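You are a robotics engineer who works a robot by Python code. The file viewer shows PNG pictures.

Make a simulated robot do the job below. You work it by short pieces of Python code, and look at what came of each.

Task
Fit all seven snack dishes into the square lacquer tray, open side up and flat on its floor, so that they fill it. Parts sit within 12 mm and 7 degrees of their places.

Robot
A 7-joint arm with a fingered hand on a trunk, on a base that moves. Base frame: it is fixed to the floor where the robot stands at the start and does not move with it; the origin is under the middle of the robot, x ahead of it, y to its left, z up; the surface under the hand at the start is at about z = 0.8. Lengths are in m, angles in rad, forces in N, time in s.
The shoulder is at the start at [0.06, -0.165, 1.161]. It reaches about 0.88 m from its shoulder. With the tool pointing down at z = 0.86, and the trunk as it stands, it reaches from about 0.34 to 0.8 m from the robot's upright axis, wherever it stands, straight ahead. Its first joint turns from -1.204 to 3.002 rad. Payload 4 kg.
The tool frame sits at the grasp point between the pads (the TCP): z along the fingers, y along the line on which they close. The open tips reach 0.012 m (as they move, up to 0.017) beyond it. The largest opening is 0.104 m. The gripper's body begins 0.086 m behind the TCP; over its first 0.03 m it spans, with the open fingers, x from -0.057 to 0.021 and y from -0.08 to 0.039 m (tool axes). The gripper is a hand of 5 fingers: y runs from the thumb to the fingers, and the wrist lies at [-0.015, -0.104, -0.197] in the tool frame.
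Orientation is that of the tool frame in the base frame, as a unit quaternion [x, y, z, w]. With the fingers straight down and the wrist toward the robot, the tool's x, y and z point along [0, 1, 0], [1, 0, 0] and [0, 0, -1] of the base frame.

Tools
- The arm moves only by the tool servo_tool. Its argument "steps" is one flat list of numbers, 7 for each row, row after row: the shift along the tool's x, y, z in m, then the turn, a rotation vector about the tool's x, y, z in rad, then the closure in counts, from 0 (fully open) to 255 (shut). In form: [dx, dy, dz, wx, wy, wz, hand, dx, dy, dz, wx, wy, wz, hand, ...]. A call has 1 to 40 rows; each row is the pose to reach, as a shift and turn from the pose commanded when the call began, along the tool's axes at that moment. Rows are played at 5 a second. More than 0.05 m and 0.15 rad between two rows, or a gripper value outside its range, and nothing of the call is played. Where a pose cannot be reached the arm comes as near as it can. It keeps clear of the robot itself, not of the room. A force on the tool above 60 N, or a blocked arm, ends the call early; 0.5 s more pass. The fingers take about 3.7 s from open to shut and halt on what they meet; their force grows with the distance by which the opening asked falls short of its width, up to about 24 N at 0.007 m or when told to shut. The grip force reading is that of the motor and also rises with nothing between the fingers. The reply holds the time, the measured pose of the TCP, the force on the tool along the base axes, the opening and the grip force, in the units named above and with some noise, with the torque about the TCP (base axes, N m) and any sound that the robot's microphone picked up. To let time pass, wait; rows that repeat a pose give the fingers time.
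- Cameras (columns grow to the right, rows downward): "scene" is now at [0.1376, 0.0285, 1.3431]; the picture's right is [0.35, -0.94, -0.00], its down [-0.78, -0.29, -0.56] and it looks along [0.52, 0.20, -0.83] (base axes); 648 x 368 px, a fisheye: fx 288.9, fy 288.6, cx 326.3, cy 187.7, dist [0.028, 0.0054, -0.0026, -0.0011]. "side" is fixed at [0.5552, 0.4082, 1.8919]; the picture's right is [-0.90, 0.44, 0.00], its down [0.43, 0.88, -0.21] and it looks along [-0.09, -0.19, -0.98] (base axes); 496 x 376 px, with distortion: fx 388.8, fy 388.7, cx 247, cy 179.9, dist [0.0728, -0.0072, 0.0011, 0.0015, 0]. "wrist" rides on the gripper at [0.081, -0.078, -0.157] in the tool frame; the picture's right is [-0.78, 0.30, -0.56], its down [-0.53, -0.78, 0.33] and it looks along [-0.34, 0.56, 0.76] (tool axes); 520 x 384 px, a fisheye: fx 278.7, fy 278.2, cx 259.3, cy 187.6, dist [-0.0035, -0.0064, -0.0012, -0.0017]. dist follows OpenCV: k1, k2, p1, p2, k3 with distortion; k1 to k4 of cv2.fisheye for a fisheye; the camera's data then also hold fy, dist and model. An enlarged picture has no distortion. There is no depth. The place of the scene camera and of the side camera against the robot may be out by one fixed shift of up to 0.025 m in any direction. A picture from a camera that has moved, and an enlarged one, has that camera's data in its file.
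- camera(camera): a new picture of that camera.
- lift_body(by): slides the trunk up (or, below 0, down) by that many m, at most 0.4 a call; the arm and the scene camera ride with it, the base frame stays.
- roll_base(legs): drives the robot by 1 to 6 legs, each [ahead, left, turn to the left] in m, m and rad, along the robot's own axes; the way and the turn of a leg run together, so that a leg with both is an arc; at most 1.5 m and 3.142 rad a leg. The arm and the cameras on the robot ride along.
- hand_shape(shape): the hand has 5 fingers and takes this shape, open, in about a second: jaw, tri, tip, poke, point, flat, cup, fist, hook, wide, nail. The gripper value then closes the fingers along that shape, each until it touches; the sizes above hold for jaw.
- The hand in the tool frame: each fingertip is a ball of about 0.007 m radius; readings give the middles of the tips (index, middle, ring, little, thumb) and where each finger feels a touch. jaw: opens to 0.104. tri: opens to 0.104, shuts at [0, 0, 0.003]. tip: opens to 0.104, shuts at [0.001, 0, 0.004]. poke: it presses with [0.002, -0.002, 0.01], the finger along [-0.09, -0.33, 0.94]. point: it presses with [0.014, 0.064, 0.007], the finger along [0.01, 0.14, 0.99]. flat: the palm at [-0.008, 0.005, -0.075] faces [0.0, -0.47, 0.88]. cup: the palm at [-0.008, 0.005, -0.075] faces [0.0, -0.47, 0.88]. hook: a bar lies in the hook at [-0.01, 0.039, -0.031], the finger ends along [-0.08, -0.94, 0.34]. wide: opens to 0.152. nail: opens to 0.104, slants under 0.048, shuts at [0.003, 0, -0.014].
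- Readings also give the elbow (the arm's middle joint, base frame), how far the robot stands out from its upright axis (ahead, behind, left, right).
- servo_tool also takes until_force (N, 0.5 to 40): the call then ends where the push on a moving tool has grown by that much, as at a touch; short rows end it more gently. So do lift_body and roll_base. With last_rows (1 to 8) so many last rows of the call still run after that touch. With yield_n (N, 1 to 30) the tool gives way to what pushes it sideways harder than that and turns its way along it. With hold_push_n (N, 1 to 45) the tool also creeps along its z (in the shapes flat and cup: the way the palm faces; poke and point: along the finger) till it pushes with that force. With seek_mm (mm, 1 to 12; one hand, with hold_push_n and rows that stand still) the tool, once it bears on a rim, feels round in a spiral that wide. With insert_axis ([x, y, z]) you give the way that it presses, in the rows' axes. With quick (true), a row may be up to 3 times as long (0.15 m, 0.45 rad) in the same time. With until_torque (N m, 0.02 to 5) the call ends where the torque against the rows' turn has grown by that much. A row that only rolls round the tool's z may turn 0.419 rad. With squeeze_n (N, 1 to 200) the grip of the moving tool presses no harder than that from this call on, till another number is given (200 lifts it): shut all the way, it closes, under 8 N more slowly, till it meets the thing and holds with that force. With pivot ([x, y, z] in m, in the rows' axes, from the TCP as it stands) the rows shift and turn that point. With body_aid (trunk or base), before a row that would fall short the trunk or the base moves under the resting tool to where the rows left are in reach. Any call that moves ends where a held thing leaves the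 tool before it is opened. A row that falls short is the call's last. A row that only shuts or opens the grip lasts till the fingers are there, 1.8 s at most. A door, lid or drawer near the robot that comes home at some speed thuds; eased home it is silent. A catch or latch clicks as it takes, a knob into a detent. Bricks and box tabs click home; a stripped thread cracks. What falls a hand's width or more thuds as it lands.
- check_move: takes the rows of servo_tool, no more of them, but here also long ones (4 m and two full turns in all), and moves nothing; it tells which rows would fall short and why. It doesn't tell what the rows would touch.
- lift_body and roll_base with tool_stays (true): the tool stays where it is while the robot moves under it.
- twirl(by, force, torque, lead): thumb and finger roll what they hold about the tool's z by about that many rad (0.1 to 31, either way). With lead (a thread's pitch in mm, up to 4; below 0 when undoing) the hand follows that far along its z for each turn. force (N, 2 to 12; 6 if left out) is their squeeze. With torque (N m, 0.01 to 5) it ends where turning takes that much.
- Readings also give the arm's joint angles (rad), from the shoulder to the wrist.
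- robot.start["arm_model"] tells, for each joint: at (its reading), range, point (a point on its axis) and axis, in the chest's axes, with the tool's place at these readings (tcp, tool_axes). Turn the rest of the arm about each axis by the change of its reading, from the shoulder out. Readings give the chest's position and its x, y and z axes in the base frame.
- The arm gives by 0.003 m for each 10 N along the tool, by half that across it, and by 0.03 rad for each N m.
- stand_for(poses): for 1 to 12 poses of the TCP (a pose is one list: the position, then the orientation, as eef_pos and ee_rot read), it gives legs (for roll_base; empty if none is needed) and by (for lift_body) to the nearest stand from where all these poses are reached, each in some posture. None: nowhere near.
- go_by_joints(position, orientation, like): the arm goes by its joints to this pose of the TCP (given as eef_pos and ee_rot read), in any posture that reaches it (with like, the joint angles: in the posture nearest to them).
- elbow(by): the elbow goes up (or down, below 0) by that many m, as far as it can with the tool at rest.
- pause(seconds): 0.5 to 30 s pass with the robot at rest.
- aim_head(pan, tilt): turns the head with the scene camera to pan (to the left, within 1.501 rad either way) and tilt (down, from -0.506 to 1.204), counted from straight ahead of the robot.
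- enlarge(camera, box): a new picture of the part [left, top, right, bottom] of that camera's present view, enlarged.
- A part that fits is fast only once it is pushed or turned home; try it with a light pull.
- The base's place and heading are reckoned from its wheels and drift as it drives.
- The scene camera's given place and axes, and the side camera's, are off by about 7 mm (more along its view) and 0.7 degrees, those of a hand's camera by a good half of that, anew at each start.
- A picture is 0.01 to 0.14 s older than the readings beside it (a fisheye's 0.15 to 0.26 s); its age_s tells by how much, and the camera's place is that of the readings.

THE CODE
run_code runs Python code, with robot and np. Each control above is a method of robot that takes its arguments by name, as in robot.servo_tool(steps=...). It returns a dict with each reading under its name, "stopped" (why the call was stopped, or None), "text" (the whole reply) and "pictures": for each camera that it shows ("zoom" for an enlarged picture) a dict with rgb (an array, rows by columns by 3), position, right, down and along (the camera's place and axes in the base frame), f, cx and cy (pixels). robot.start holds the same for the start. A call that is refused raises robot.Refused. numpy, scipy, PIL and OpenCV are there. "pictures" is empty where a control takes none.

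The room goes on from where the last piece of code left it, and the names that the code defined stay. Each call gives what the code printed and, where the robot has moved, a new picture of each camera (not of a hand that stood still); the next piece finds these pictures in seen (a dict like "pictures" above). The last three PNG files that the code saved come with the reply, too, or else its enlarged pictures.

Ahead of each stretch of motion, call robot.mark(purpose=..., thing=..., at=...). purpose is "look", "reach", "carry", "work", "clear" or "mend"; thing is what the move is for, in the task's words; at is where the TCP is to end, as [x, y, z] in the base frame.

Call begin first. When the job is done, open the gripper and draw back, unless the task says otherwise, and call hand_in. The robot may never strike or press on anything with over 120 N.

Request:
begin()

```text
The code runs in /workdir/runs/start0.
time_s: 0.0
eef_pos: [0.5095, -0.1106, 1.0743]
ee_rot: [0.706, 0.708, 0.0, -0.001]
contact_force: [-0.4, 0.3, -0.2]
wrist_torque: [0.01, -0.02, -0.05]
gripper_width: 0.1035
grasp_force: 0.0
shape: jaw
fingertips: [[0.0056, 0.0581, 0.0028], [-0.011, 0.059, 0.0037], [-0.0285, 0.0595, -0.0002], [-0.0432, 0.0571, -0.0191], [0.0003, -0.0591, 0.0026]]
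joint angles: [1.15, 0.607, -0.658, 2.101, 0.869, -2.016, 0.925]
elbow: [0.3297, -0.352, 1.0567]
trunk travel left (down, up): [-0.656, 0.254]
robot x, y, heading: [0.0021, 0.0005, 0.0]
stands out: [0.586, 0.24, 0.24, 0.429]
chest position: [0.0034, -0.0026, 1.1611]
chest axes: [[1.0, 0.0, -0.0026], [0.0, 1.0, 0.0023], [0.0026, -0.0023, 1.0]]
head pan, tilt: [0.36, 0.976]
at 0 s; pictures: scene, wrist, side
```

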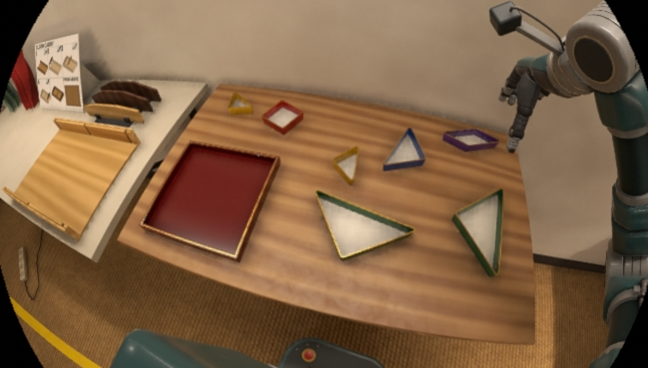

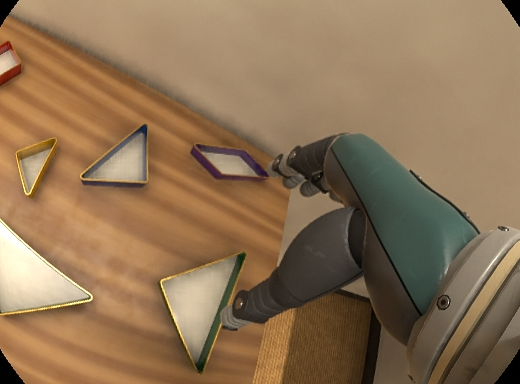

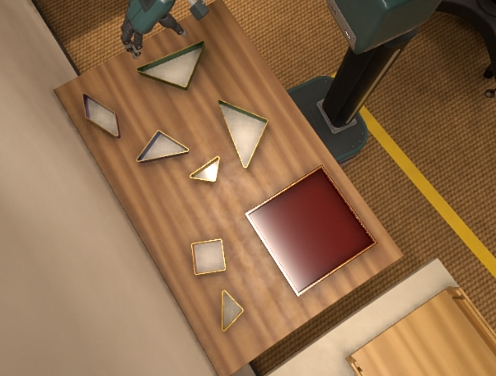

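```python
import os, json
from PIL import Image
print(robot.start.keys())
print(robot.start['arm_model'])
for k,p in robot.start['pictures'].items():
    print(k,{a:(b if a!='rgb' else b.shape) for a,b in p.items()})
r=robot.enlarge(camera='side',box=[60,20,400,360])
print(r['text']); print({a:(b if a!='rgb' else b.shape) for a,b in r['pictures']['zoom'].items()})
```

```text
dict_keys(['stopped', 'text', 'time_s', 'eef_pos', 'ee_rot', 'contact_force', 'wrist_torque', 'gripper_width', 'grasp_force', 'shape', 'fingertips', 'joint angles', 'elbow', 'trunk travel left (down, up)', 'robot x, y, heading', 'stands out', 'chest position', 'chest axes', 'head pan, tilt', 'pictures', 'arm_model'])
{'at': [1.14965, 0.6072, -0.65729, 2.10155, 0.86935, -2.0162, 0.92485], 'range': [[-1.15192, 2.96706], [-0.40143, 2.56563], [-2.56563, 2.56563], [0.03491, 2.51327], [-2.86234, 2.86234], [-2.00713, 2.00713], [-3.00197, 3.00197]], 'point': [[0.057, -0.0923, 0.0003], [0.057, -0.1623, 0.0004], [0.1335, -0.2206, -0.0335], [0.3249, -0.3465, -0.101], [0.362, -0.2773, -0.0324], [0.3995, -0.1199, 0.1132], [0.4328, -0.1201, 0.0694]], 'axis': [[0.0, -1.0, 0.0023], [-0.4065, -0.0021, -0.9137], [0.7503, -0.5714, -0.3325], [-0.1645, -0.6484, 0.7433], [0.1724, 0.723, 0.6689], [0.6357, -0.6004, 0.4851], [0.6047, -0.0032, -0.7964]], 'slides': [False, False, False, False, False, False, False], 'tcp': [0.5047, -0.1057, -0.0837], 'tool_axes': [[0.0004, 1.0, -0.0037], [1.0, -0.0004, 0.0037], [0.0037, -0.0037, -1.0]]}
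scene {'position': array([0.1376, 0.0285, 1.3431]), 'right': array([ 0.3515, -0.9362, -0.0031]), 'down': array([-0.7762, -0.2896, -0.56  ]), 'along': array([ 0.5234,  0.1992, -0.8285]), 'f': 288.9, 'cx': 326.3, 'cy': 187.7, 'fy': 288.6, 'dist': array([ 0.028 ,  0.0054, -0.0026, -0.0011]), 'model': 'fisheye', 'age_s': 0.23, 'rgb': (368, 648, 3)}
wrist {'position': array([ 0.4337, -0.0294,  1.2335]), 'right': array([ 0.2954, -0.7772,  0.5555]), 'down': array([-0.7778, -0.5333, -0.3327]), 'along': array([ 0.5549, -0.3339, -0.7621]), 'f': 278.7, 'cx': 259.3, 'cy': 187.6, 'fy': 278.2, 'dist': array([-0.0035, -0.0064, -0.0012, -0.0017]), 'model': 'fisheye', 'age_s': 0.205, 'rgb': (384, 520, 3)}
side {'position': array([0.5552, 0.4082, 1.8919]), 'right': array([-0.8983,  0.4395,  0.    ]), 'down': array([ 0.4296,  0.878 , -0.2114]), 'along': array([-0.0929, -0.1899, -0.9774]), 'f': 388.8, 'cx': 247.0, 'cy': 179.9, 'fy': 388.7, 'dist': array([ 0.0728, -0.0072,  0.0011,  0.0015,  0.    ]), 'model': 'radial', 'age_s': 0.101, 'rgb': (376, 496, 3)}
1.12 times; it has an f, cx and cy of its own
{'position': array([0.5552, 0.4082, 1.8919]), 'right': array([-0.8983,  0.4395,  0.    ]), 'down': array([ 0.4296,  0.878 , -0.2114]), 'along': array([-0.0929, -0.1899, -0.9774]), 'f': 434.7, 'cx': 266.5, 'cy': 176.9, 'age_s': 0.101, 'rgb': (375, 496, 3)}
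at 0 s; pictures: 002_zoom.png
```

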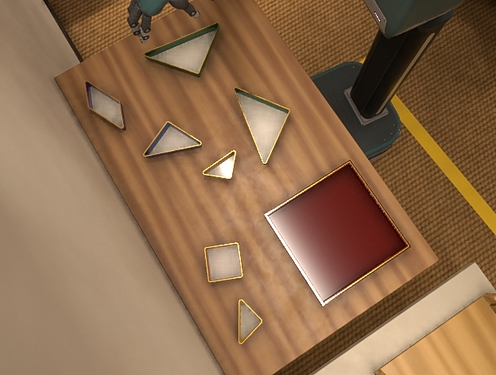

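```python
Z={}
def zoom(name,cam,box):
    r=robot.enlarge(camera=cam,box=box)
    p=r['pictures']['zoom']; Z[name]=p
    print(name,r['text'].split('\n')[0],p['rgb'].shape,p['f'],p['cx'],p['cy'])
    return p
zoom('s_tray','side',[220,160,400,300])
zoom('s_big','side',[125,25,305,175])
zoom('s_small','side',[160,230,300,340])
```

```text
s_tray 2.70 times; it has an f, cx and cy of its own (375, 496, 3) 1048.6 80.6 53.6
s_big 2.53 times; it has an f, cx and cy of its own (375, 496, 3) 982.5 328.0 387.5
s_small 3.47 times; it has an f, cx and cy of its own (375, 496, 3) 1348.3 306.5 -173.1
at 0 s; pictures: 003_zoom.png, 004_zoom.png, 005_zoom.png
```

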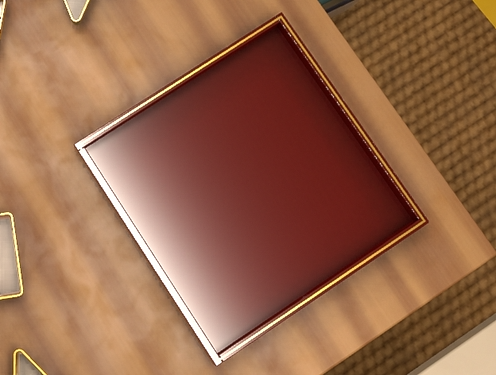

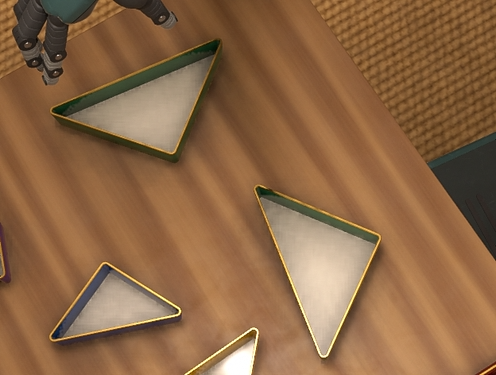

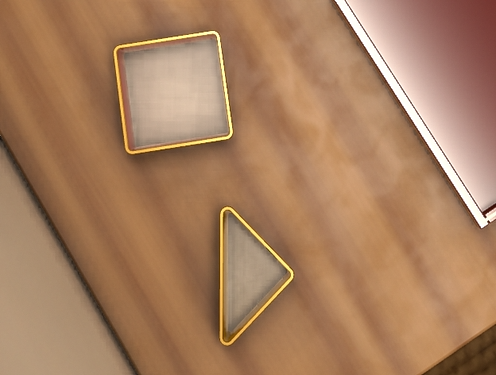

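```python
zoom('c_tray','scene',[120,125,310,275])
zoom('c_big','scene',[300,170,520,290])
zoom('c_far','scene',[320,110,510,200])
```

```text
c_tray 2.73 times; it has an f, cx and cy of its own (648, 648, 3) 787.9 692.2 280.7
c_big 2.46 times; it has an f, cx and cy of its own (648, 648, 3) 711.0 67.2 195.7
c_far 2.92 times; it has an f, cx and cy of its own (648, 648, 3) 843.3 18.7 436.5
at 0 s; pictures: 006_zoom.png, 007_zoom.png, 008_zoom.png
```

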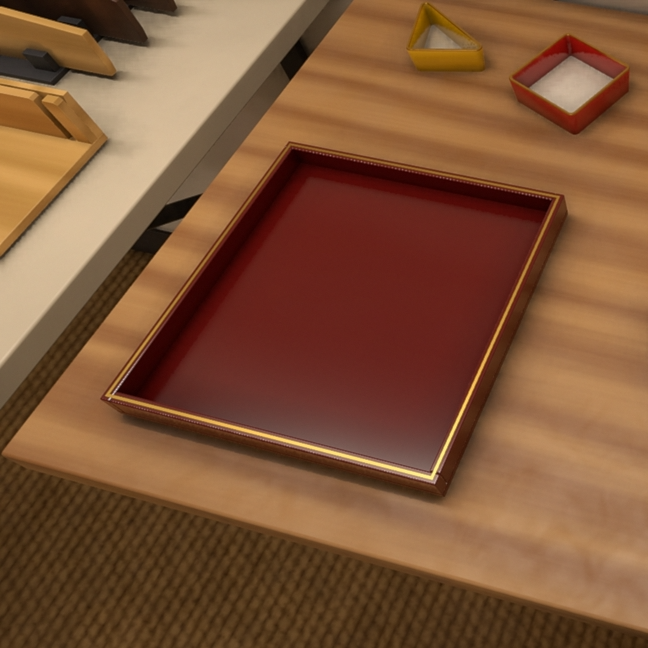

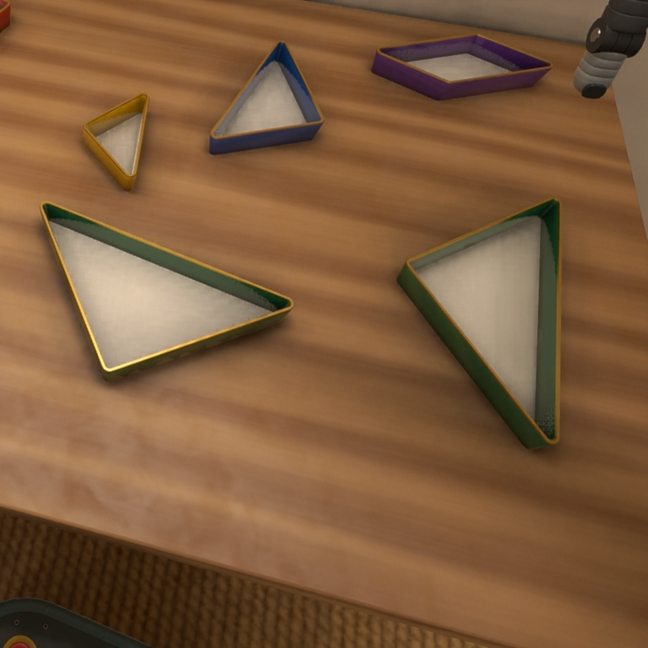

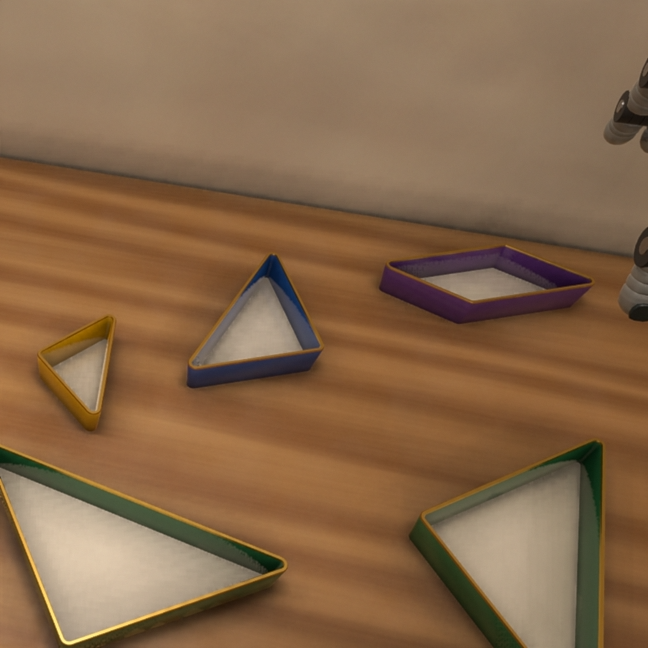

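```python
zoom('c_small','scene',[210,80,320,145])
zoom('s_par','side',[70,80,160,150])
zoom('s_med','side',[130,115,230,190])
```

```text
c_small 5.32 times; it has an f, cx and cy of its own (648, 648, 3) 1536.4 681.5 754.2
s_par 5.39 times; it has an f, cx and cy of its own (375, 496, 3) 2094.7 951.6 534.6
s_med 4.99 times; it has an f, cx and cy of its own (375, 496, 3) 1939.9 580.6 324.0
at 0 s; pictures: 009_zoom.png, 010_zoom.png, 011_zoom.png
```

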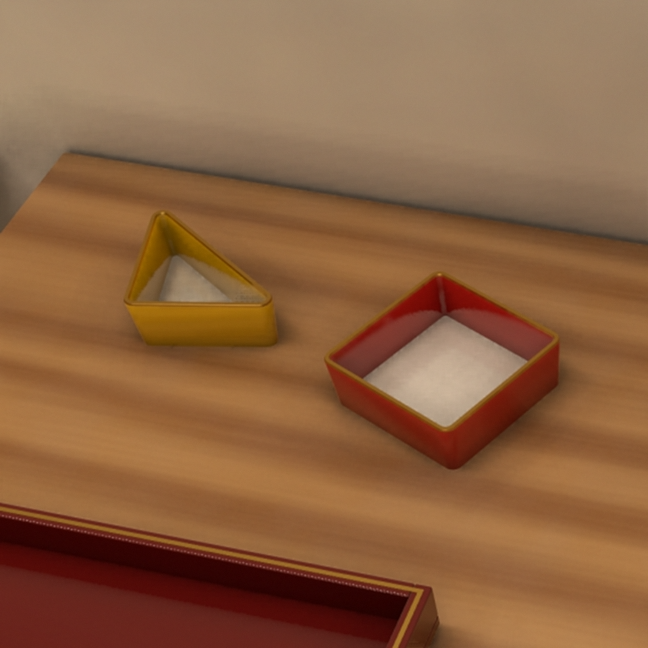

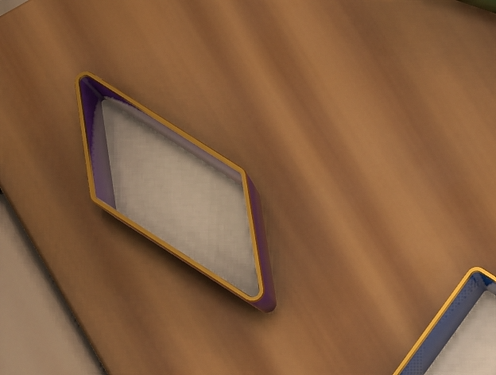

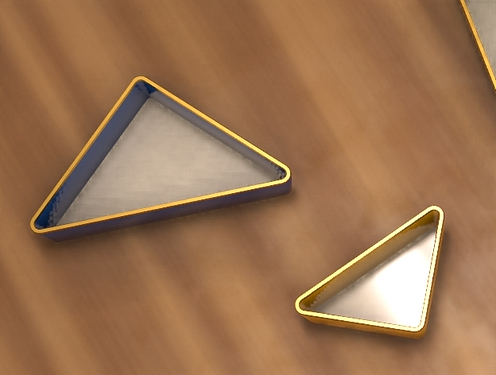

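```python
zoom('w_far','wrist',[0,100,170,220])
zoom('w_par','wrist',[175,120,335,220])
zoom('w_big','wrist',[130,235,290,384])
```

```text
w_far 1.66 times; it has an f, cx and cy of its own (520, 520, 3) 462.2 673.7 333.9
w_par 3.09 times; it has an f, cx and cy of its own (520, 520, 3) 861.8 274.6 318.2
w_big 2.39 times; it has an f, cx and cy of its own (520, 520, 3) 666.9 423.7 -115.3
at 0 s; pictures: 012_zoom.png, 013_zoom.png, 014_zoom.png
```

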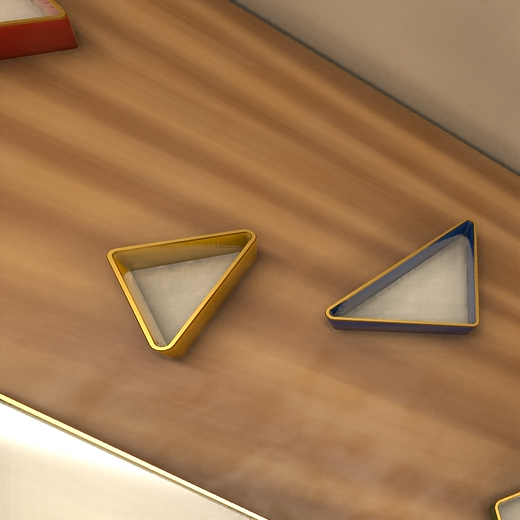

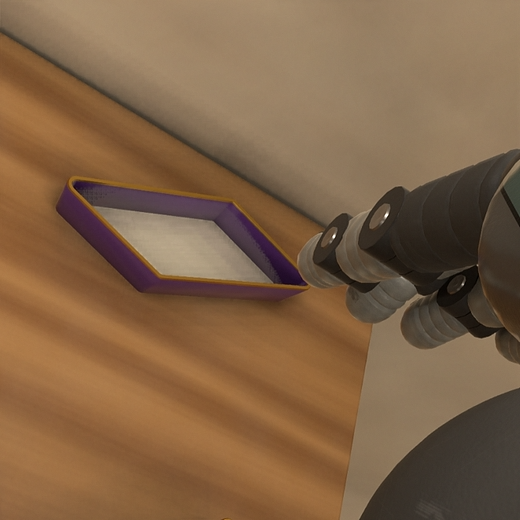

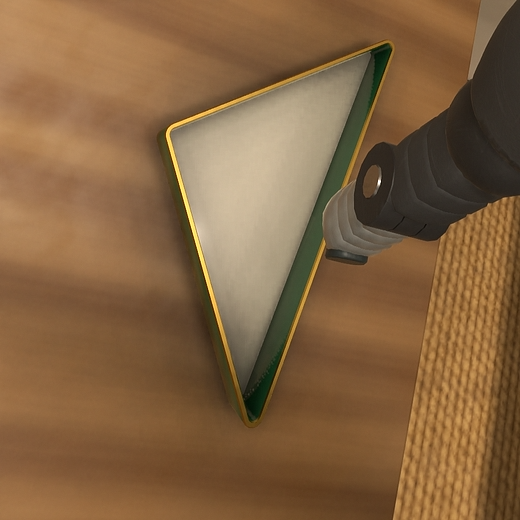

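```python
import cv2
from scipy.spatial.transform import Rotation as Rot
from scipy.optimize import least_squares
def Rcam(p): 
    R=np.array([p['right'],p['down'],p['along']],float).T
    u,s,vt=np.linalg.svd(R); return u@vt
def ray(p,u,v):
    x=(u-p['cx'])/p['f']; y=(v-p['cy'])/p.get('fy',p['f'])
    if 'dist' in p and p.get('model')=='fisheye':
        q=cv2.fisheye.undistortPoints(np.array([[[x,y]]],float),np.eye(3),np.array(p['dist'],float))[0,0]; x,y=q
    elif 'dist' in p:
        q=cv2.undistortPoints(np.array([[[x,y]]],float),np.eye(3),np.array(p['dist'],float))[0,0]; x,y=q
    d=Rcam(p)@np.array([x,y,1.]); return np.array(p['position'],float),d/np.linalg.norm(d)
def onz(p,u,v,z):
    o,d=ray(p,u,v); return o+d*(z-o[2])/d[2]
def tri(obs):
    A=np.zeros((3,3));b=np.zeros(3)
    rs=[ray(Z[n] if isinstance(n,str) else n,u,v) for n,u,v in obs]
    for o,d in rs:
        M=np.eye(3)-np.outer(d,d);A+=M;b+=M@o
    X=np.linalg.solve(A,b)
    return X,[round(1000*np.linalg.norm(np.cross(X-o,d)),1) for o,d in rs]
np.set_printoptions(precision=4,suppress=True,linewidth=160)
C={
'A_r':[('s_big',176,155),('c_big',407,262),('w_big',168,128)],
'A_1':[('s_big',51,110),('c_big',559,200),('w_big',393,42)],
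'A_2':[('s_big',221,40),('c_big',555,443),('w_big',252,428)],
'B_r':[('s_big',380,236),('c_big',106,371)],
'B_1':[('s_big',256,186),('c_big',293,304)],
'B_2':[('s_big',324,357),('c_big',42,203)],
'M_r':[('s_med',139,76),('c_far',322,349),('w_far',478,326)],
'M_1':[('s_med',32,231),('c_far',273,254),('w_far',472,221)],
'M_2':[('s_med',291,176),('c_far',189,367),('w_far',326,315)],
'S1_r':[('s_med',424,331),('c_far',38,353),('w_far',108,252)],
'S1_1':[('s_med',296,307),('c_far',113,316),('w_far',256,233)],
'S1_2':[('s_med',440,207),('c_far',95,415),('w_far',162,351)],
'P_1':[('s_par',80,73),('c_far',593,281)],
'P_2':[('s_par',246,171),('c_far',472,303),('w_par',160,278)],
'P_3':[('s_par',260,300),('c_far',385,263),('w_par',68,178)],
'P_4':[('s_par',92,200),('c_far',504,245),('w_par',233,200)],
'Q_1':[('s_small',114,47),('c_small',559,338)],
'Q_2':[('s_small',218,32),('c_small',446,431)],
'Q_3':[('s_small',232,137),('c_small',326,359)],
'Q_4':[('s_small',128,153),('c_small',439,272)],
'S2_r':[('s_small',294,275),('c_small',124,304)],
'S2_1':[('s_small',225,207),('c_small',272,301)],
'S2_2':[('s_small',225,345),('c_small',161,211)],
'T_1':[('s_tray',75,146),('c_tray',565,195)],
'T_2':[('s_tray',282,12),('c_tray',439,482)],
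'T_3':[('s_tray',429,223),('c_tray',101,400)],
'T_4':[('s_tray',218,365),('c_tray',289,142)],
}
for k,o in C.items():
    print(k,*tri(o[:2]), *(tri([o[0],o[2]]) if len(o)>2 else ''), *(tri(o[1:]) if len(o)>2 else ''))
```

```text
A_r [ 0.4925 -0.1265  0.8347] [np.float64(3.6), np.float64(3.6)] [ 0.4907 -0.1109  0.8542] [np.float64(2.9), np.float64(2.9)] [ 0.4887 -0.1193  0.8433] [np.float64(7.9), np.float64(7.9)]
A_1 [ 0.6004 -0.2425  0.8346] [np.float64(3.0), np.float64(3.0)] [ 0.598  -0.2271  0.8429] [np.float64(6.1), np.float64(6.1)] [ 0.5991 -0.235   0.835 ] [np.float64(9.5), np.float64(9.5)]
A_2 [ 0.3827 -0.2388  0.8326] [np.float64(3.1), np.float64(3.1)] [ 0.3949 -0.1807  0.9214] [np.float64(2.3), np.float64(2.3)] [ 0.3804 -0.2303  0.8371] [np.float64(8.5), np.float64(8.5)]
B_r [0.3233 0.0692 0.8316] [np.float64(0.1), np.float64(0.1)]
B_1 [ 0.4251 -0.0494  0.8327] [np.float64(1.6), np.float64(1.6)]
B_2 [0.4439 0.1691 0.8343] [np.float64(0.8), np.float64(0.8)]
M_r [ 0.6187 -0.0411  0.8339] [np.float64(1.5), np.float64(1.5)] [ 0.6135 -0.0314  0.8423] [np.float64(5.9), np.float64(5.9)] [ 0.5997 -0.0335  0.8574] [np.float64(6.0), np.float64(6.0)]
M_1 [0.7098 0.0159 0.8333] [np.float64(2.4), np.float64(2.4)] [0.7039 0.0248 0.8371] [np.float64(6.5), np.float64(6.5)] [0.6726 0.0192 0.8712] [np.float64(5.0), np.float64(5.0)]
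M_2 [0.565  0.0518 0.8337] [np.float64(1.4), np.float64(1.4)] [0.56   0.0594 0.8444] [np.float64(5.1), np.float64(5.1)] [0.5494 0.054  0.8567] [np.float64(4.8), np.float64(4.8)]
S1_r [0.536  0.1661 0.8348] [np.float64(2.3), np.float64(2.3)] [0.5313 0.171  0.8419] [np.float64(4.0), np.float64(4.0)] [0.5224 0.1612 0.857 ] [np.float64(3.1), np.float64(3.1)]
S1_1 [0.5941 0.1224 0.8342] [np.float64(1.8), np.float64(1.8)] [0.5888 0.1284 0.8414] [np.float64(4.8), np.float64(4.8)] [0.5756 0.1195 0.8592] [np.float64(3.5), np.float64(3.5)]
S1_2 [0.4968 0.1057 0.8333] [np.float64(1.1), np.float64(1.1)] [0.4932 0.1113 0.8449] [np.float64(3.9), np.float64(3.9)] [0.4868 0.1058 0.8518] [np.float64(4.1), np.float64(4.1)]
P_1 [ 0.7667 -0.2368  0.8365] [np.float64(2.5), np.float64(2.5)]
P_2 [ 0.7075 -0.1455  0.8355] [np.float64(2.7), np.float64(2.7)] [ 0.7034 -0.1339  0.8393] [np.float64(6.3), np.float64(6.3)] [ 0.6855 -0.1321  0.8573] [np.float64(8.5), np.float64(8.5)]
P_3 [ 0.728  -0.0739  0.8367] [np.float64(2.5), np.float64(2.5)] [ 0.7227 -0.0626  0.8425] [np.float64(6.4), np.float64(6.4)] [ 0.6953 -0.0627  0.8692] [np.float64(7.5), np.float64(7.5)]
P_4 [ 0.7878 -0.1667  0.8347] [np.float64(2.6), np.float64(2.6)] [ 0.7839 -0.155   0.8372] [np.float64(6.8), np.float64(6.8)] [ 0.7579 -0.1505  0.8601] [np.float64(8.9), np.float64(8.9)]
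Q_1 [0.6658 0.2933 0.836 ] [np.float64(1.0), np.float64(1.0)]
Q_2 [0.5889 0.318  0.8356] [np.float64(1.4), np.float64(1.4)]
Q_3 [0.6135 0.3943 0.8348] [np.float64(1.7), np.float64(1.7)]
Q_4 [0.6896 0.3702 0.836 ] [np.float64(1.7), np.float64(1.7)]
S2_r [0.6143 0.5064 0.8354] [np.float64(0.6), np.float64(0.6)]
S2_1 [0.6403 0.4385 0.8363] [np.float64(1.8), np.float64(1.8)]
S2_2 [0.6824 0.5274 0.8368] [np.float64(1.7), np.float64(1.7)]
T_1 [0.5031 0.2843 0.8324] [np.float64(2.1), np.float64(2.1)]
T_2 [0.2479 0.2537 0.8328] [np.float64(1.7), np.float64(1.7)]
T_3 [0.2175 0.511  0.8308] [np.float64(0.0), np.float64(0.0)]
T_4 [0.4717 0.5379 0.8352] [np.float64(1.1), np.float64(1.1)]
at 0 s; pictures: none, as the robot has not moved
```

```python
zoom('c_tc1','scene',[205,215,275,270])
zoom('c_tc2','scene',[245,140,300,185])
zoom('c_Bz','scene',[310,180,420,270])
```

```text
c_tc1 8.11 times; it has an f, cx and cy of its own (648, 648, 3) 2343.1 1068.7 -150.9
c_tc2 8.37 times; it has an f, cx and cy of its own (648, 648, 3) 2417.3 785.5 541.5
c_Bz 5.58 times; it has an f, cx and cy of its own (648, 648, 3) 1611.6 93.5 102.4
at 0 s; pictures: 015_zoom.png, 016_zoom.png, 017_zoom.png
```

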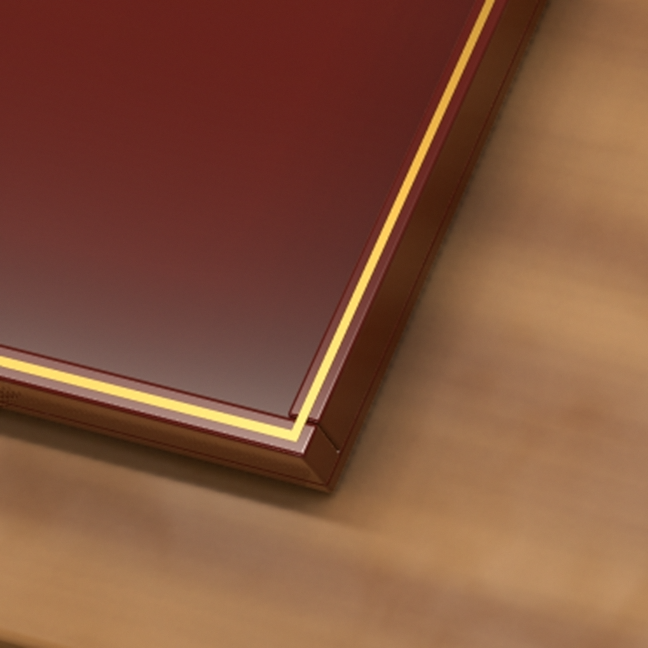

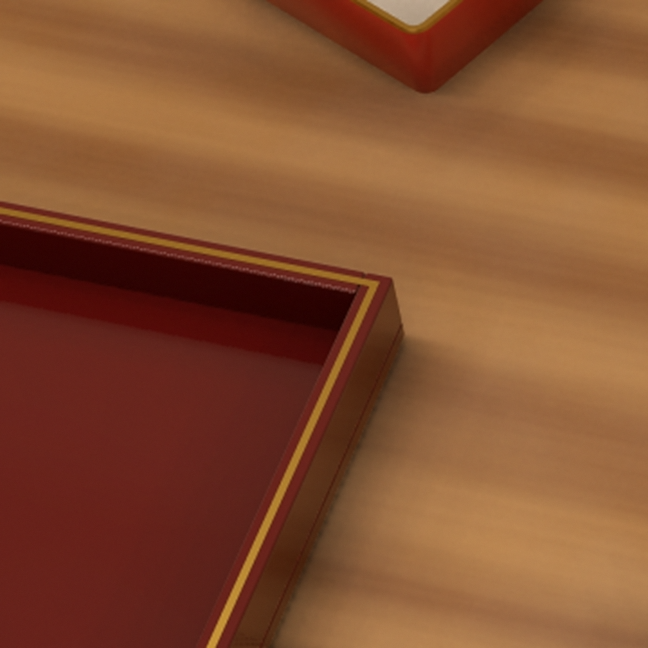

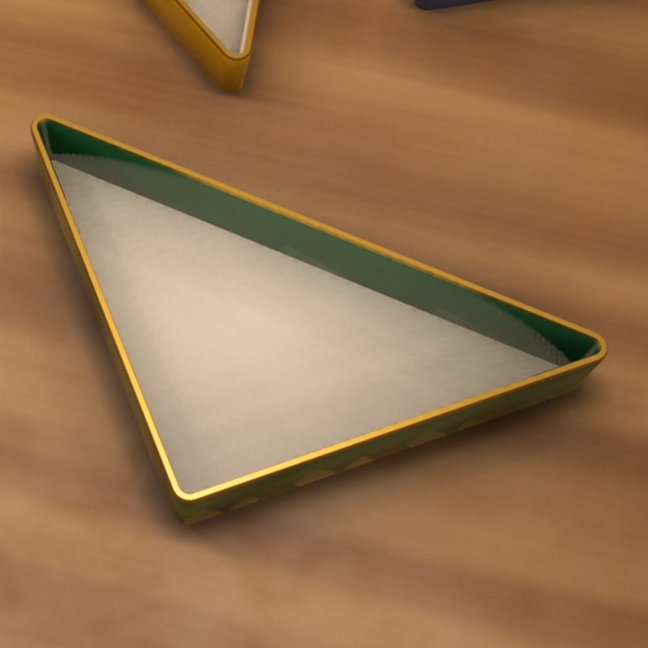

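```python
zoom('c_hand','scene',[480,40,590,165])
zoom('s_hand','side',[110,0,220,70])
zoom('w_hand','wrist',[200,120,400,350])
```

```text
c_hand 2.73 times; it has an f, cx and cy of its own (648, 648, 3) 788.7 -460.7 668.6
s_hand 4.56 times; it has an f, cx and cy of its own (375, 496, 3) 1774.5 617.9 840.7
w_hand 1.84 times; it has an f, cx and cy of its own (520, 520, 3) 512.6 158.4 139.6
at 0 s; pictures: 018_zoom.png, 019_zoom.png, 020_zoom.png
```

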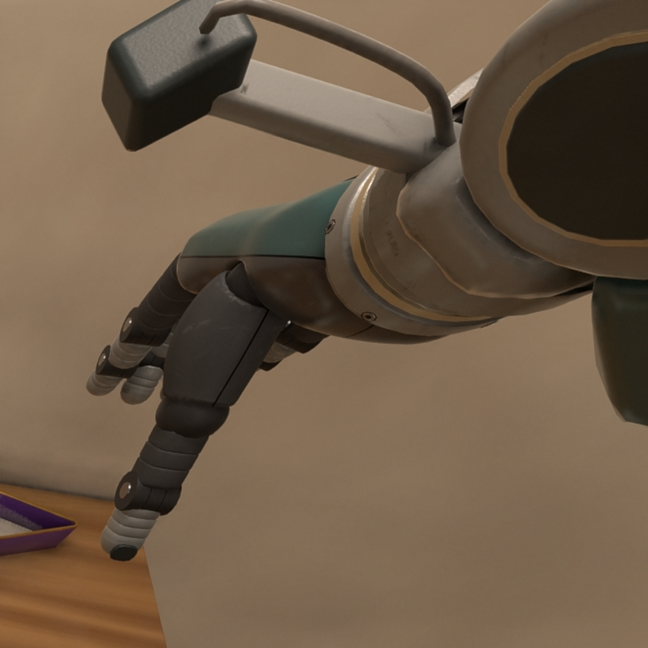

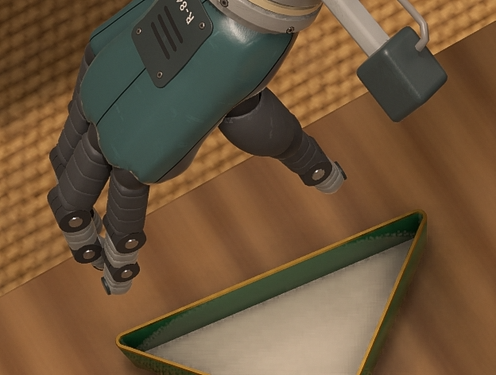

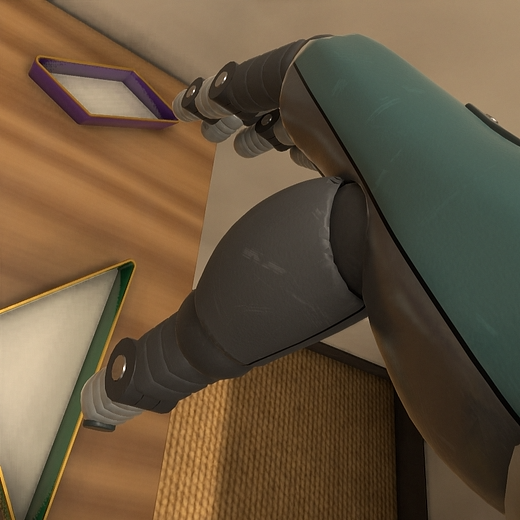

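```python
from scipy.ndimage import map_coordinates, gaussian_filter1d
def proj(p,X):
    X=np.atleast_2d(X); c=(X-np.array(p['position']))@Rcam(p)
    x=c[:,0]/c[:,2]; y=c[:,1]/c[:,2]
    if 'dist' in p and p.get('model')=='fisheye':
        k=p['dist']; rr=np.hypot(c[:,0],c[:,1]); th=np.arctan2(rr,c[:,2]); td=th*(1+k[0]*th**2+k[1]*th**4+k[2]*th**6+k[3]*th**8)
        x=c[:,0]*td/np.maximum(rr,1e-9); y=c[:,1]*td/np.maximum(rr,1e-9)
    elif 'dist' in p:
        k1,k2,p1,p2,k3=p['dist']; r2=x*x+y*y; s=1+k1*r2+k2*r2**2+k3*r2**3
        x,y=x*s+2*p1*x*y+p2*(r2+2*x*x), y*s+p1*(r2+2*y*y)+2*p2*x*y
    return np.c_[p['f']*x+p['cx'],p.get('fy',p['f'])*y+p['cy']]
def R2(a): return np.array([[np.cos(a),-np.sin(a)],[np.sin(a),np.cos(a)]])
# unit shapes (tangram side 1), CCW, centred on centroid; edge 0 = long side along +x, outward normal -y
def cen(P): P=np.array(P,float); return P-P.mean(0)
s2=np.sqrt(2)
SH={'A':cen([[-.5,0],[.5,0],[0,.5]]),'M':cen([[-s2/4,0],[s2/4,0],[0,s2/4]]),'S':cen([[-.25,0],[.25,0],[0,.25]]),
    'Q':cen(np.array([[0,0],[1,0],[1,1],[0,1]])*s2/4),'T':cen([[0,0],[1,0],[1,1],[0,1]]),
    'Pa':cen([[0,0],[.5,0],[.75,.25],[.25,.25]]),'Pb':cen([[0,0],[.5,0],[.25,.25],[-.25,.25]])}
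def inset(P,g):
    n=len(P);out=[]
    for i in range(n):
        a=P[i]-P[i-1];b=P[(i+1)%n]-P[i];a=a/np.linalg.norm(a);b=b/np.linalg.norm(b)
        na=np.array([-a[1],a[0]]);nb=np.array([-b[1],b[0]])
        out.append(P[i]+g*(na+nb)/(1+na@nb))
    return np.array(out)
pts={}
for k,o in C.items(): pts.setdefault(k.split('_')[0],[]).append(tri(o[:2])[0][:2])
KIND={'A':'A','B':'A','M':'M','S1':'S','S2':'S','Q':'Q','T':'T','P':'Pa'}
def initfit(kind,P):
    P=np.array(P);c=P.mean(0);best=None
    for a in np.radians(np.arange(-180,180,0.5)):
        V=SH[kind]*0.225@R2(a).T+c
        e=sum(np.min(np.linalg.norm(V-q,axis=1))**2 for q in P)
        if best is None or e<best[0]-1e-12: best=(e,a)
    return np.array([*c,best[1]]),np.sqrt(best[0])
print(initfit('Pa',pts['P']),initfit('Pb',pts['P']))
KIND['P']='Pa' if initfit('Pa',pts['P'])[1]<initfit('Pb',pts['P'])[1] else 'Pb'
POSE={k:initfit(KIND[k],v)[0] for k,v in pts.items()}
for k,v in POSE.items(): print(k,v[:2],np.degrees(v[2]))
def poly(k,pose,L,g,z):
    V=inset(SH[KIND[k]]*L,g)@R2(pose[2]).T+pose[:2]
    return np.c_[V,np.full(len(V),z)]
full={c:robot.camera(camera=c)['pictures'][c] for c in ['scene','side','wrist']}
def autozoom(cam,V,pf,m=10,minw=None):
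    n=len(V); E=np.vstack([V[i]+(V[(i+1)%n]-V[i])*t for i in range(n) for t in np.linspace(0,1,6)])
    uv=proj(pf,E); h,w=pf['rgb'].shape[:2]
    l,t=uv.min(0)-m; r,b=uv.max(0)+m
    box=[int(max(0,l)),int(max(0,t)),int(min(w,r)),int(min(h,b))]
    if box[2]-box[0]<20 or box[3]-box[1]<20: return None
    return robot.enlarge(camera=cam,box=box)['pictures']['zoom']
V0={}
for cam in full:
    for k in POSE:
        if cam=='wrist' and k in ('T','S2','Q'): continue
        p=autozoom(cam,poly(k,POSE[k],0.25 if k=='T' else 0.24,0 if k=='T' else .003,0.834),full[cam],m=8)
        if p is not None: V0[(cam,k)]=p
print([(k,round(p['f'])) for k,p in V0.items()])
def sheet(ims,name,cols=3,size=420):
    rows=(len(ims)+cols-1)//cols; S=np.zeros((rows*size,cols*size,3),np.uint8)
    for i,im in enumerate(ims):
        s=size/max(im.shape[:2]); q=cv2.resize(im,(int(im.shape[1]*s),int(im.shape[0]*s)),interpolation=cv2.INTER_AREA)
        S[(i//cols)*size:(i//cols)*size+q.shape[0],(i%cols)*size:(i%cols)*size+q.shape[1]]=q
    Image.fromarray(S).save(name)
sheet([p['rgb'] for p in V0.values()],'sheet.png',cols=6,size=260)
```

```text
(array([ 0.7475, -0.1557, -1.8151]), np.float64(0.049257205549210835)) (array([ 0.7475, -0.1557, -1.021 ]), np.float64(0.007968901399367435))
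A [ 0.4919 -0.2026] -1.0
B [0.3974 0.0629] 85.0
M [0.6312 0.0089] 166.0
S1 [0.5423 0.1314] 10.0
P [ 0.7475 -0.1557] -58.5
Q [0.6394 0.3439] -107.5
S2 [0.6457 0.4908] 64.5
T [0.36   0.3967] -173.5
[(('scene', 'A'), 1517), (('scene', 'B'), 1519), (('scene', 'M'), 2417), (('scene', 'S1'), 2417), (('scene', 'P'), 1916), (('scene', 'Q'), 2417), (('scene', 'S2'), 2417), (('scene', 'T'), 983), (('side', 'A'), 2237), (('side', 'B'), 1702), (('side', 'M'), 2740), (('side', 'S1'), 3474), (('side', 'P'), 2410), (('side', 'Q'), 2940), (('side', 'S2'), 2494), (('side', 'T'), 1013), (('wrist', 'A'), 744), (('wrist', 'B'), 504), (('wrist', 'M'), 1215), (('wrist', 'S1'), 1119), (('wrist', 'P'), 1504)]
at 0 s; pictures: sheet.png
```

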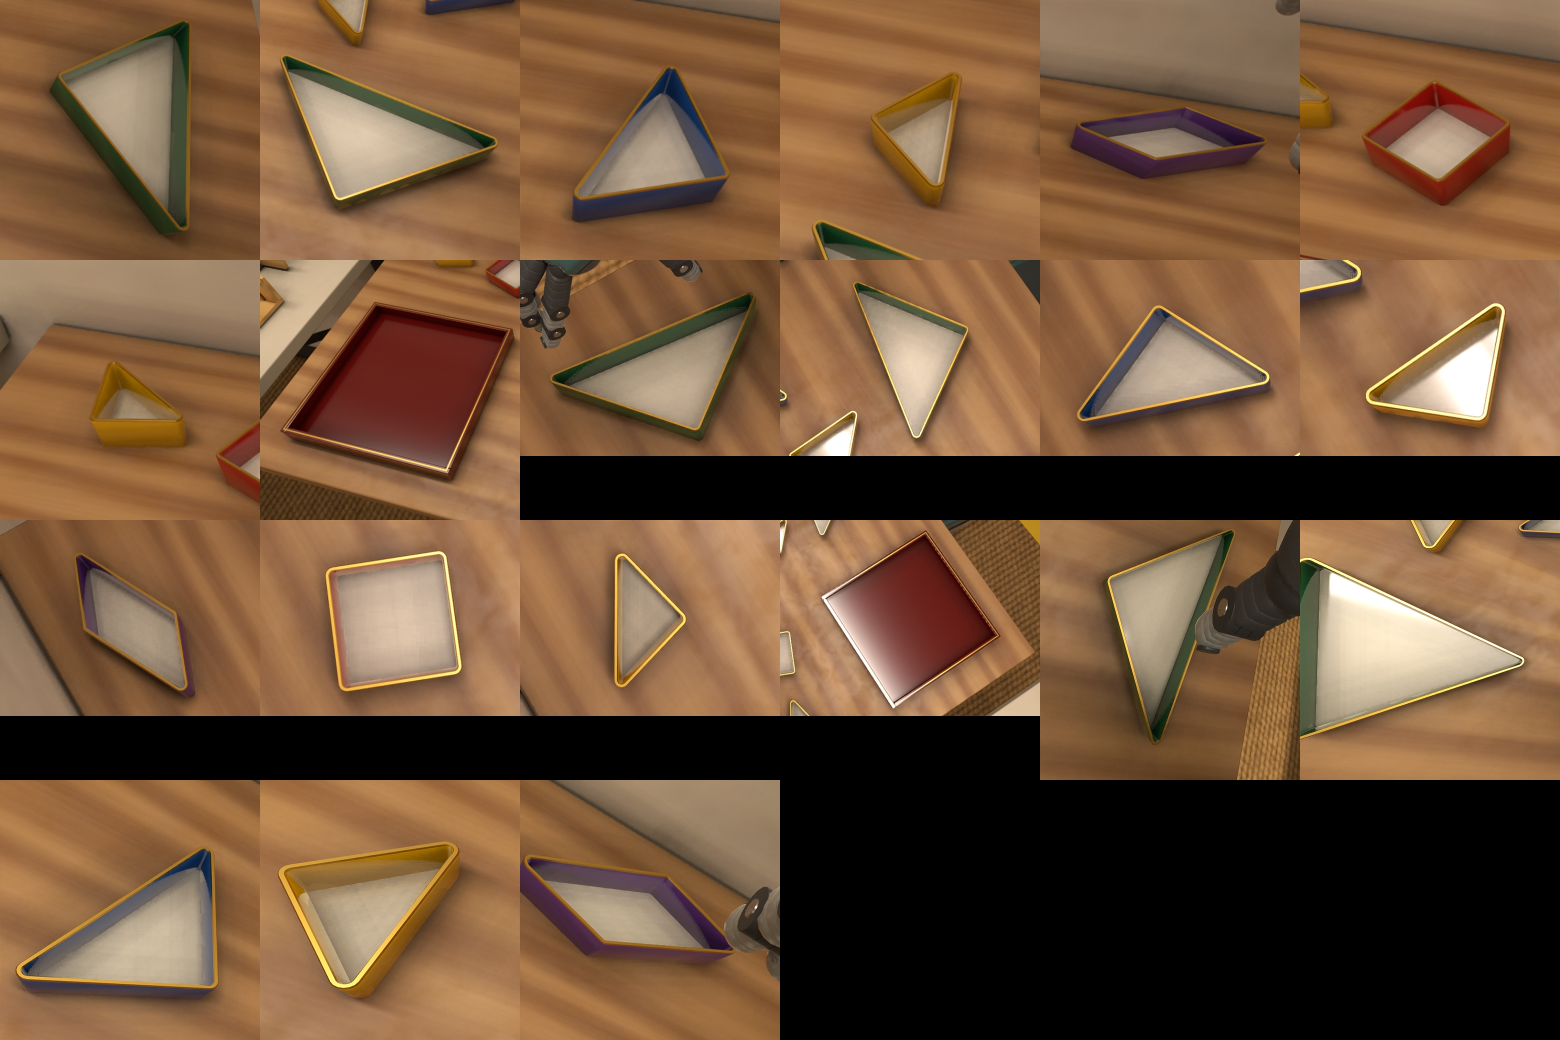

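```python
def corr(p,c,shift=np.zeros(3)):
    # c: 3 translation + 3 rotation, both in camera axes
    R=Rcam(p); q=dict(p); q['position']=np.array(p['position'])+R@c[:3]+shift
    Rn=R@Rot.from_rotvec(c[3:]).as_matrix(); q['right'],q['down'],q['along']=Rn.T; return q
camof={'s':'side','c':'scene','w':'wrist'}
keys=list(C)
def unpack0(x):
    return dict(scene=x[0:6],side=x[6:12],wrist=x[12:18]),x[18:21],x[21:].reshape(-1,3)
SG=dict(scene=np.r_[.004,.004,.006,[.007]*3],side=np.r_[.004,.004,.006,[.007]*3],wrist=np.r_[.0022,.0022,.0035,[.004]*3])
def res0(x):
    cc,sh,X=unpack0(x); r=[]
    for k,P in zip(keys,X):
        for n,u,v in C[k]:
            cam=camof[n[0]]
            r+=list((proj(corr(Z[n],cc[cam],sh*(cam!='wrist')),P)[0]-[u,v])/1.5)
    zs=np.array([P[2] for k,P in zip(keys,X) if k[0]!='T']); r+=list((zs-zs.mean())/0.0003)
    for cam in cc: r+=list(cc[cam]/SG[cam])
    r+=list(sh/0.012)
    return np.array(r)
x0=np.r_[np.zeros(21),np.array([tri(C[k][:2])[0] for k in keys]).ravel()]
s=least_squares(res0,x0); CC,SHIFT,X=unpack0(s.x); print(CC,SHIFT,s.cost,X[:,2])
pts={}
for k,P in zip(keys,X): pts.setdefault(k.split('_')[0],[]).append(P[:2])
POSE={k:initfit(KIND[k],v)[0] for k,v in pts.items()}
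ZR=X[:-4,2].mean(); ZT=X[-4:,2].mean()
def goldmap(rgb):
    f=rgb.astype(float); return np.minimum(f[...,0],f[...,1]*1.3)-f[...,2]*0.9
def ridge(p,V,search=0.004,w=0.0024,end=0.016,step=0.004,minc=8):
    G=goldmap(p['rgb']); h,wd=G.shape; out=[]; n=len(V)
    for i in range(n):
        a,b=V[i],V[(i+1)%n]; l=np.linalg.norm(b-a); d=(b-a)/l; nn=np.array([-d[1],d[0],0])
        ss=np.arange(-search-2*w,search+2*w,0.0001)
        ts=np.linspace(end,l-end,int(np.clip((l-2*end)/step,3,16)))
        for t in ts:
            prof=0;ok=True
            for dt in (-.001,0,.001):
                uv=proj(p,a+d*(t+dt)+ss[:,None]*nn)
                if uv.min()<1 or uv[:,0].max()>wd-2 or uv[:,1].max()>h-2: ok=False;break
                prof=prof+map_coordinates(G,[uv[:,1],uv[:,0]],order=1)/3
            if not ok: continue
            m=int(w/0.0001); sm=gaussian_filter1d(prof,m/5)
            k=int(m*0.9); idx=np.arange(2*m,len(ss)-2*m)
            sc=np.minimum(sm[idx]-sm[idx-k],sm[idx]-sm[idx+k]); j=idx[np.argmax(sc)]
            if sc.max()<minc: continue
            g=np.gradient(gaussian_filter1d(prof,2))
            lo=j-m+np.argmax(g[j-m:j+1]); hi=j+np.argmin(g[j:j+m+1])
            s_=(ss[lo]+ss[hi])/2
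            out.append((i,*proj(p,a+d*t+s_*nn)[0],ss[hi]-ss[lo]))
    return np.array(out).reshape(-1,4)
def lineres(p,V,obs):
    uv=proj(p,V); i=obs[:,0].astype(int); a=uv[i]; b=uv[(i+1)%len(V)]; d=b-a; d/=np.linalg.norm(d,axis=1)[:,None]
    q=obs[:,1:3]-a; dist=np.linalg.norm(V.mean(0)-p['position'])
    return (q[:,0]*d[:,1]-q[:,1]*d[:,0])*dist/p['f']
names=list(POSE)
PAR=dict(L=0.24,g=0.003,LT=0.248,ZR=ZR,ZT=ZT)
def ppoly(k,pose,P=None,dz=0):
    P=P or PAR
    return poly(k,pose,P['LT'],0,P['ZT']) if k=='T' else poly(k,pose,P['L'],P['g'],P['ZR']+dz)
def cfix(cam,p,cc=None,sh=None):
    cc=cc or CC; sh=SHIFT if sh is None else sh
    return corr(p,cc[cam],sh*(cam!='wrist'))
def unpack1(x):
    return dict(scene=x[0:6],side=x[6:12],wrist=x[12:18]),x[18:21],dict(zip(['L','g','LT','ZR','ZT'],x[21:26])),dict(zip(names,x[26:].reshape(-1,3)))
for it,srch in enumerate([0.005,0.002,0.0012]):
    OBS={ck:ridge(cfix(ck[0],p),ppoly(ck[1],POSE[ck[1]]),search=srch) for ck,p in V0.items()}
    def res1(x):
        cc,sh,P,po=unpack1(x); r=[]
        for (cam,k),o in OBS.items():
            if len(o): r.append(lineres(cfix(cam,V0[(cam,k)],cc,sh),ppoly(k,po[k],P),o)/0.0004)
        for cam in cc: r.append(cc[cam]/SG[cam])
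        r.append(sh/0.012); return np.concatenate(r)
    x0=np.r_[CC['scene'],CC['side'],CC['wrist'],SHIFT,list(PAR.values()),np.concatenate([POSE[k] for k in names])]
    s=least_squares(res1,x0,loss='soft_l1',x_scale=0.001); CC,SHIFT,PAR,POSE=unpack1(s.x)
    print(it,s.cost,len(s.fun),np.median(abs(s.fun))*.4,PAR)
print(CC,SHIFT)
for k,v in POSE.items(): print(k,v[:2],np.degrees(v[2]))
print(np.sqrt(np.diag(np.linalg.inv(s.jac.T@s.jac)))[18:32])
def overlay(p,Vs,obs=None,col=(0,255,255)):
    im=p['rgb'].copy()
    for V in Vs:
        n=len(V); E=np.vstack([V[i]+(V[(i+1)%n]-V[i])*t for i in range(n) for t in np.linspace(0,1,8)])
        cv2.polylines(im,[np.round(proj(p,E)*16).astype(np.int32)],True,col,1,cv2.LINE_AA,4)
    if obs is not None:
        for o in obs: cv2.circle(im,(int(round(o[1])),int(round(o[2]))),2,(255,0,255),-1)
    return im
sheet([overlay(cfix(ck[0],p),[ppoly(ck[1],POSE[ck[1]])],OBS[ck]) for ck,p in V0.items()],'sheet.png',cols=6,size=320)
print({ck:round(1000*np.median(o[:,3]),2) for ck,o in OBS.items() if len(o)})
```

```text
{'scene': array([-0.0005, -0.0001,  0.0023, -0.0009, -0.0039, -0.0045]), 'side': array([ 0.0009,  0.0001, -0.0001,  0.002 ,  0.0003, -0.0044]), 'wrist': array([ 0.0004,  0.0001, -0.    , -0.0024, -0.0003,  0.0029])} [-0.0023  0.0111 -0.0067] 14.63646563395607 [0.83   0.83   0.83   0.83   0.83   0.83   0.8299 0.8299 0.83   0.83   0.8299 0.83   0.83   0.83   0.8301 0.83   0.83   0.83   0.8299 0.83   0.83   0.83
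 0.83   0.8277 0.8303 0.8265 0.8296]
0 237.78005542161478 948 0.02783807164454565 {'L': np.float64(0.027207202937144806), 'g': np.float64(0.0002681328569452461), 'LT': np.float64(0.028135779940964122), 'ZR': np.float64(1.1891452938740927), 'ZT': np.float64(1.1893722078449107)}
1 17.316158590021566 51 0.05507016929037907 {'L': np.float64(0.7570652750234194), 'g': np.float64(0.07471359829168364), 'LT': np.float64(0.00030566139300704725), 'ZR': np.float64(0.86003786094341), 'ZT': np.float64(1.3565250259088621)}
2 33.50519755340536 77 0.1588301050403072 {'L': np.float64(0.8173632195548529), 'g': np.float64(0.08127013571878239), 'LT': np.float64(-0.06728284515602756), 'ZR': np.float64(0.8272715522481968), 'ZT': np.float64(1.5039735707707171)}
{'scene': array([-0.003 ,  0.0005, -0.0195,  0.0092,  0.0028, -0.0233]), 'side': array([-0.0014,  0.0008,  0.0171, -0.006 , -0.0022,  0.0009]), 'wrist': array([ 0.0005, -0.0002,  0.0004,  0.0007,  0.0019,  0.0001])} [-0.0287  0.0269 -0.009 ]
A [ 0.5889 -0.1763] -0.4801577928254147
B [0.3659 0.181 ] 86.30739973496289
M [0.1138 0.0914] 151.32420173957098
S1 [0.4975 0.1555] -79.30153672939325
P [ 0.761  -0.1287] -76.81403094004243
Q [0.4748 0.0187] -107.05112477405191
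S2 [0.615  0.5572] 150.69958734857332
T [0.1629 0.282 ] -168.72030837568965
Traceback (most recent call last):
  File "code10", line 78, in <module>
    print(np.sqrt(np.diag(np.linalg.inv(s.jac.T@s.jac)))[18:32])
                          ~~~~~~~~~~~~~^^^^^^^^^^^^^^^
numpy.linalg.LinAlgError: Singular matrix
at 0 s; pictures: none, as the robot has not moved
```

```python
x0=np.r_[np.zeros(21),np.array([tri(C[k][:2])[0] for k in keys]).ravel()]
s=least_squares(res0,x0); CC,SHIFT,X=unpack0(s.x)
POSE={k:initfit(KIND[k],v)[0] for k,v in pts.items()}
PAR=dict(L=0.24,g=0.003,LT=0.248,ZR=ZR,ZT=ZT)
def lineres(p,V,obs,dist):
    uv=proj(p,V); i=obs[:,0].astype(int); a=uv[i]; b=uv[(i+1)%len(V)]; d=b-a; d/=np.linalg.norm(d,axis=1)[:,None]
    q=obs[:,1:3]-a
    return (q[:,0]*d[:,1]-q[:,1]*d[:,0])*dist/p['f']
DIST={ck:np.linalg.norm(ppoly(ck[1],POSE[ck[1]]).mean(0)-p['position']) for ck,p in V0.items()}
for it,srch in enumerate([0.005,0.002,0.0012]):
    OBS={ck:ridge(cfix(ck[0],p),ppoly(ck[1],POSE[ck[1]]),search=srch) for ck,p in V0.items()}
    def res1(x):
        cc,sh,P,po=unpack1(x); r=[]
        for (cam,k),o in OBS.items():
            if len(o): r.append(lineres(cfix(cam,V0[(cam,k)],cc,sh),ppoly(k,po[k],P),o,DIST[(cam,k)])/0.0004)
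        for cam in cc: r.append(cc[cam]/SG[cam])
        r.append(sh/0.012); return np.concatenate(r)
    x0=np.r_[CC['scene'],CC['side'],CC['wrist'],SHIFT,list(PAR.values()),np.concatenate([POSE[k] for k in names])]
    s=least_squares(res1,x0,loss='soft_l1',x_scale=0.001); CC,SHIFT,PAR,POSE=unpack1(s.x)
    print(it,s.cost,len(s.fun),np.median(abs(s.fun))*.4,PAR)
print(CC,SHIFT)
for k,v in POSE.items(): print(k,v[:2],np.degrees(v[2]))
print(np.sqrt(np.diag(np.linalg.inv(s.jac.T@s.jac)))[18:32])
def overlay(p,Vs,obs=None,col=(0,255,255)):
    im=p['rgb'].copy()
    for V in Vs:
        n=len(V); E=np.vstack([V[i]+(V[(i+1)%n]-V[i])*t for i in range(n) for t in np.linspace(0,1,8)])
        cv2.polylines(im,[np.round(proj(p,E)*16).astype(np.int32)],True,col,1,cv2.LINE_AA,4)
    if obs is not None:
        for o in obs: cv2.circle(im,(int(round(o[1])),int(round(o[2]))),2,(255,0,255),-1)
    return im
sheet([overlay(cfix(ck[0],p),[ppoly(ck[1],POSE[ck[1]])],OBS[ck]) for ck,p in V0.items()],'sheet.png',cols=6,size=320)
print({ck:round(1000*np.median(o[:,3]),2) for ck,o in OBS.items() if len(o)})
```

```text
0 446.8890629180056 948 0.1269998521989629 {'L': np.float64(0.24084247471713607), 'g': np.float64(0.002197114582801659), 'LT': np.float64(0.25008972553674724), 'ZR': np.float64(0.8283485635437068), 'ZT': np.float64(0.8293255203779364)}
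1 293.7670899056769 952 0.11741772704655684 {'L': np.float64(0.24047039643263882), 'g': np.float64(0.0021303656858537422), 'LT': np.float64(0.24994067166781667), 'ZR': np.float64(0.8283849046886121), 'ZT': np.float64(0.8291001797683285)}
2 178.6634811279086 930 0.10489443793279281 {'L': np.float64(0.24028619333239312), 'g': np.float64(0.002077677279818696), 'LT': np.float64(0.2500248465374261), 'ZR': np.float64(0.8282547866470678), 'ZT': np.float64(0.8286685861020193)}
{'scene': array([ 0.0006, -0.0007,  0.0047, -0.0033, -0.0058, -0.0039]), 'side': array([ 0.0028, -0.0002, -0.0013, -0.0017, -0.0016, -0.0033]), 'wrist': array([ 0.0003, -0.    ,  0.0002, -0.005 , -0.0008,  0.0044])} [-0.0053  0.0111 -0.0035]
A [ 0.4887 -0.1906] -0.6715407893763667
B [0.394  0.0761] 85.21745438404233
M [0.6266 0.0245] 166.36197392699086
S1 [0.5378 0.1434] 10.117027536035968
P [ 0.7441 -0.142 ] -58.558054211361764
Q [0.6334 0.3583] -107.11940494515895
S2 [0.6409 0.505 ] 64.57186590432887
T [0.3532 0.4094] -173.23444922810484
[0.0044 0.0043 0.0053 0.0021 0.0001 0.0021 0.0047 0.0047 0.0028 0.0029 0.0043 0.0027 0.0026 0.0043]
{('scene', 'A'): np.float64(3.0), ('scene', 'B'): np.float64(2.1), ('scene', 'M'): np.float64(3.0), ('scene', 'S1'): np.float64(2.5), ('scene', 'P'): np.float64(3.4), ('scene', 'Q'): np.float64(3.2), ('scene', 'T'): np.float64(2.4), ('side', 'A'): np.float64(2.1), ('side', 'B'): np.float64(2.7), ('side', 'M'): np.float64(2.55), ('side', 'S1'): np.float64(2.3), ('side', 'P'): np.float64(2.4), ('side', 'Q'): np.float64(2.4), ('side', 'S2'): np.float64(2.05), ('side', 'T'): np.float64(2.6), ('wrist', 'A'): np.float64(2.1), ('wrist', 'B'): np.float64(2.3), ('wrist', 'M'): np.float64(2.1), ('wrist', 'S1'): np.float64(1.9), ('wrist', 'P'): np.float64(3.1)}
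at 0 s; pictures: sheet.png
```

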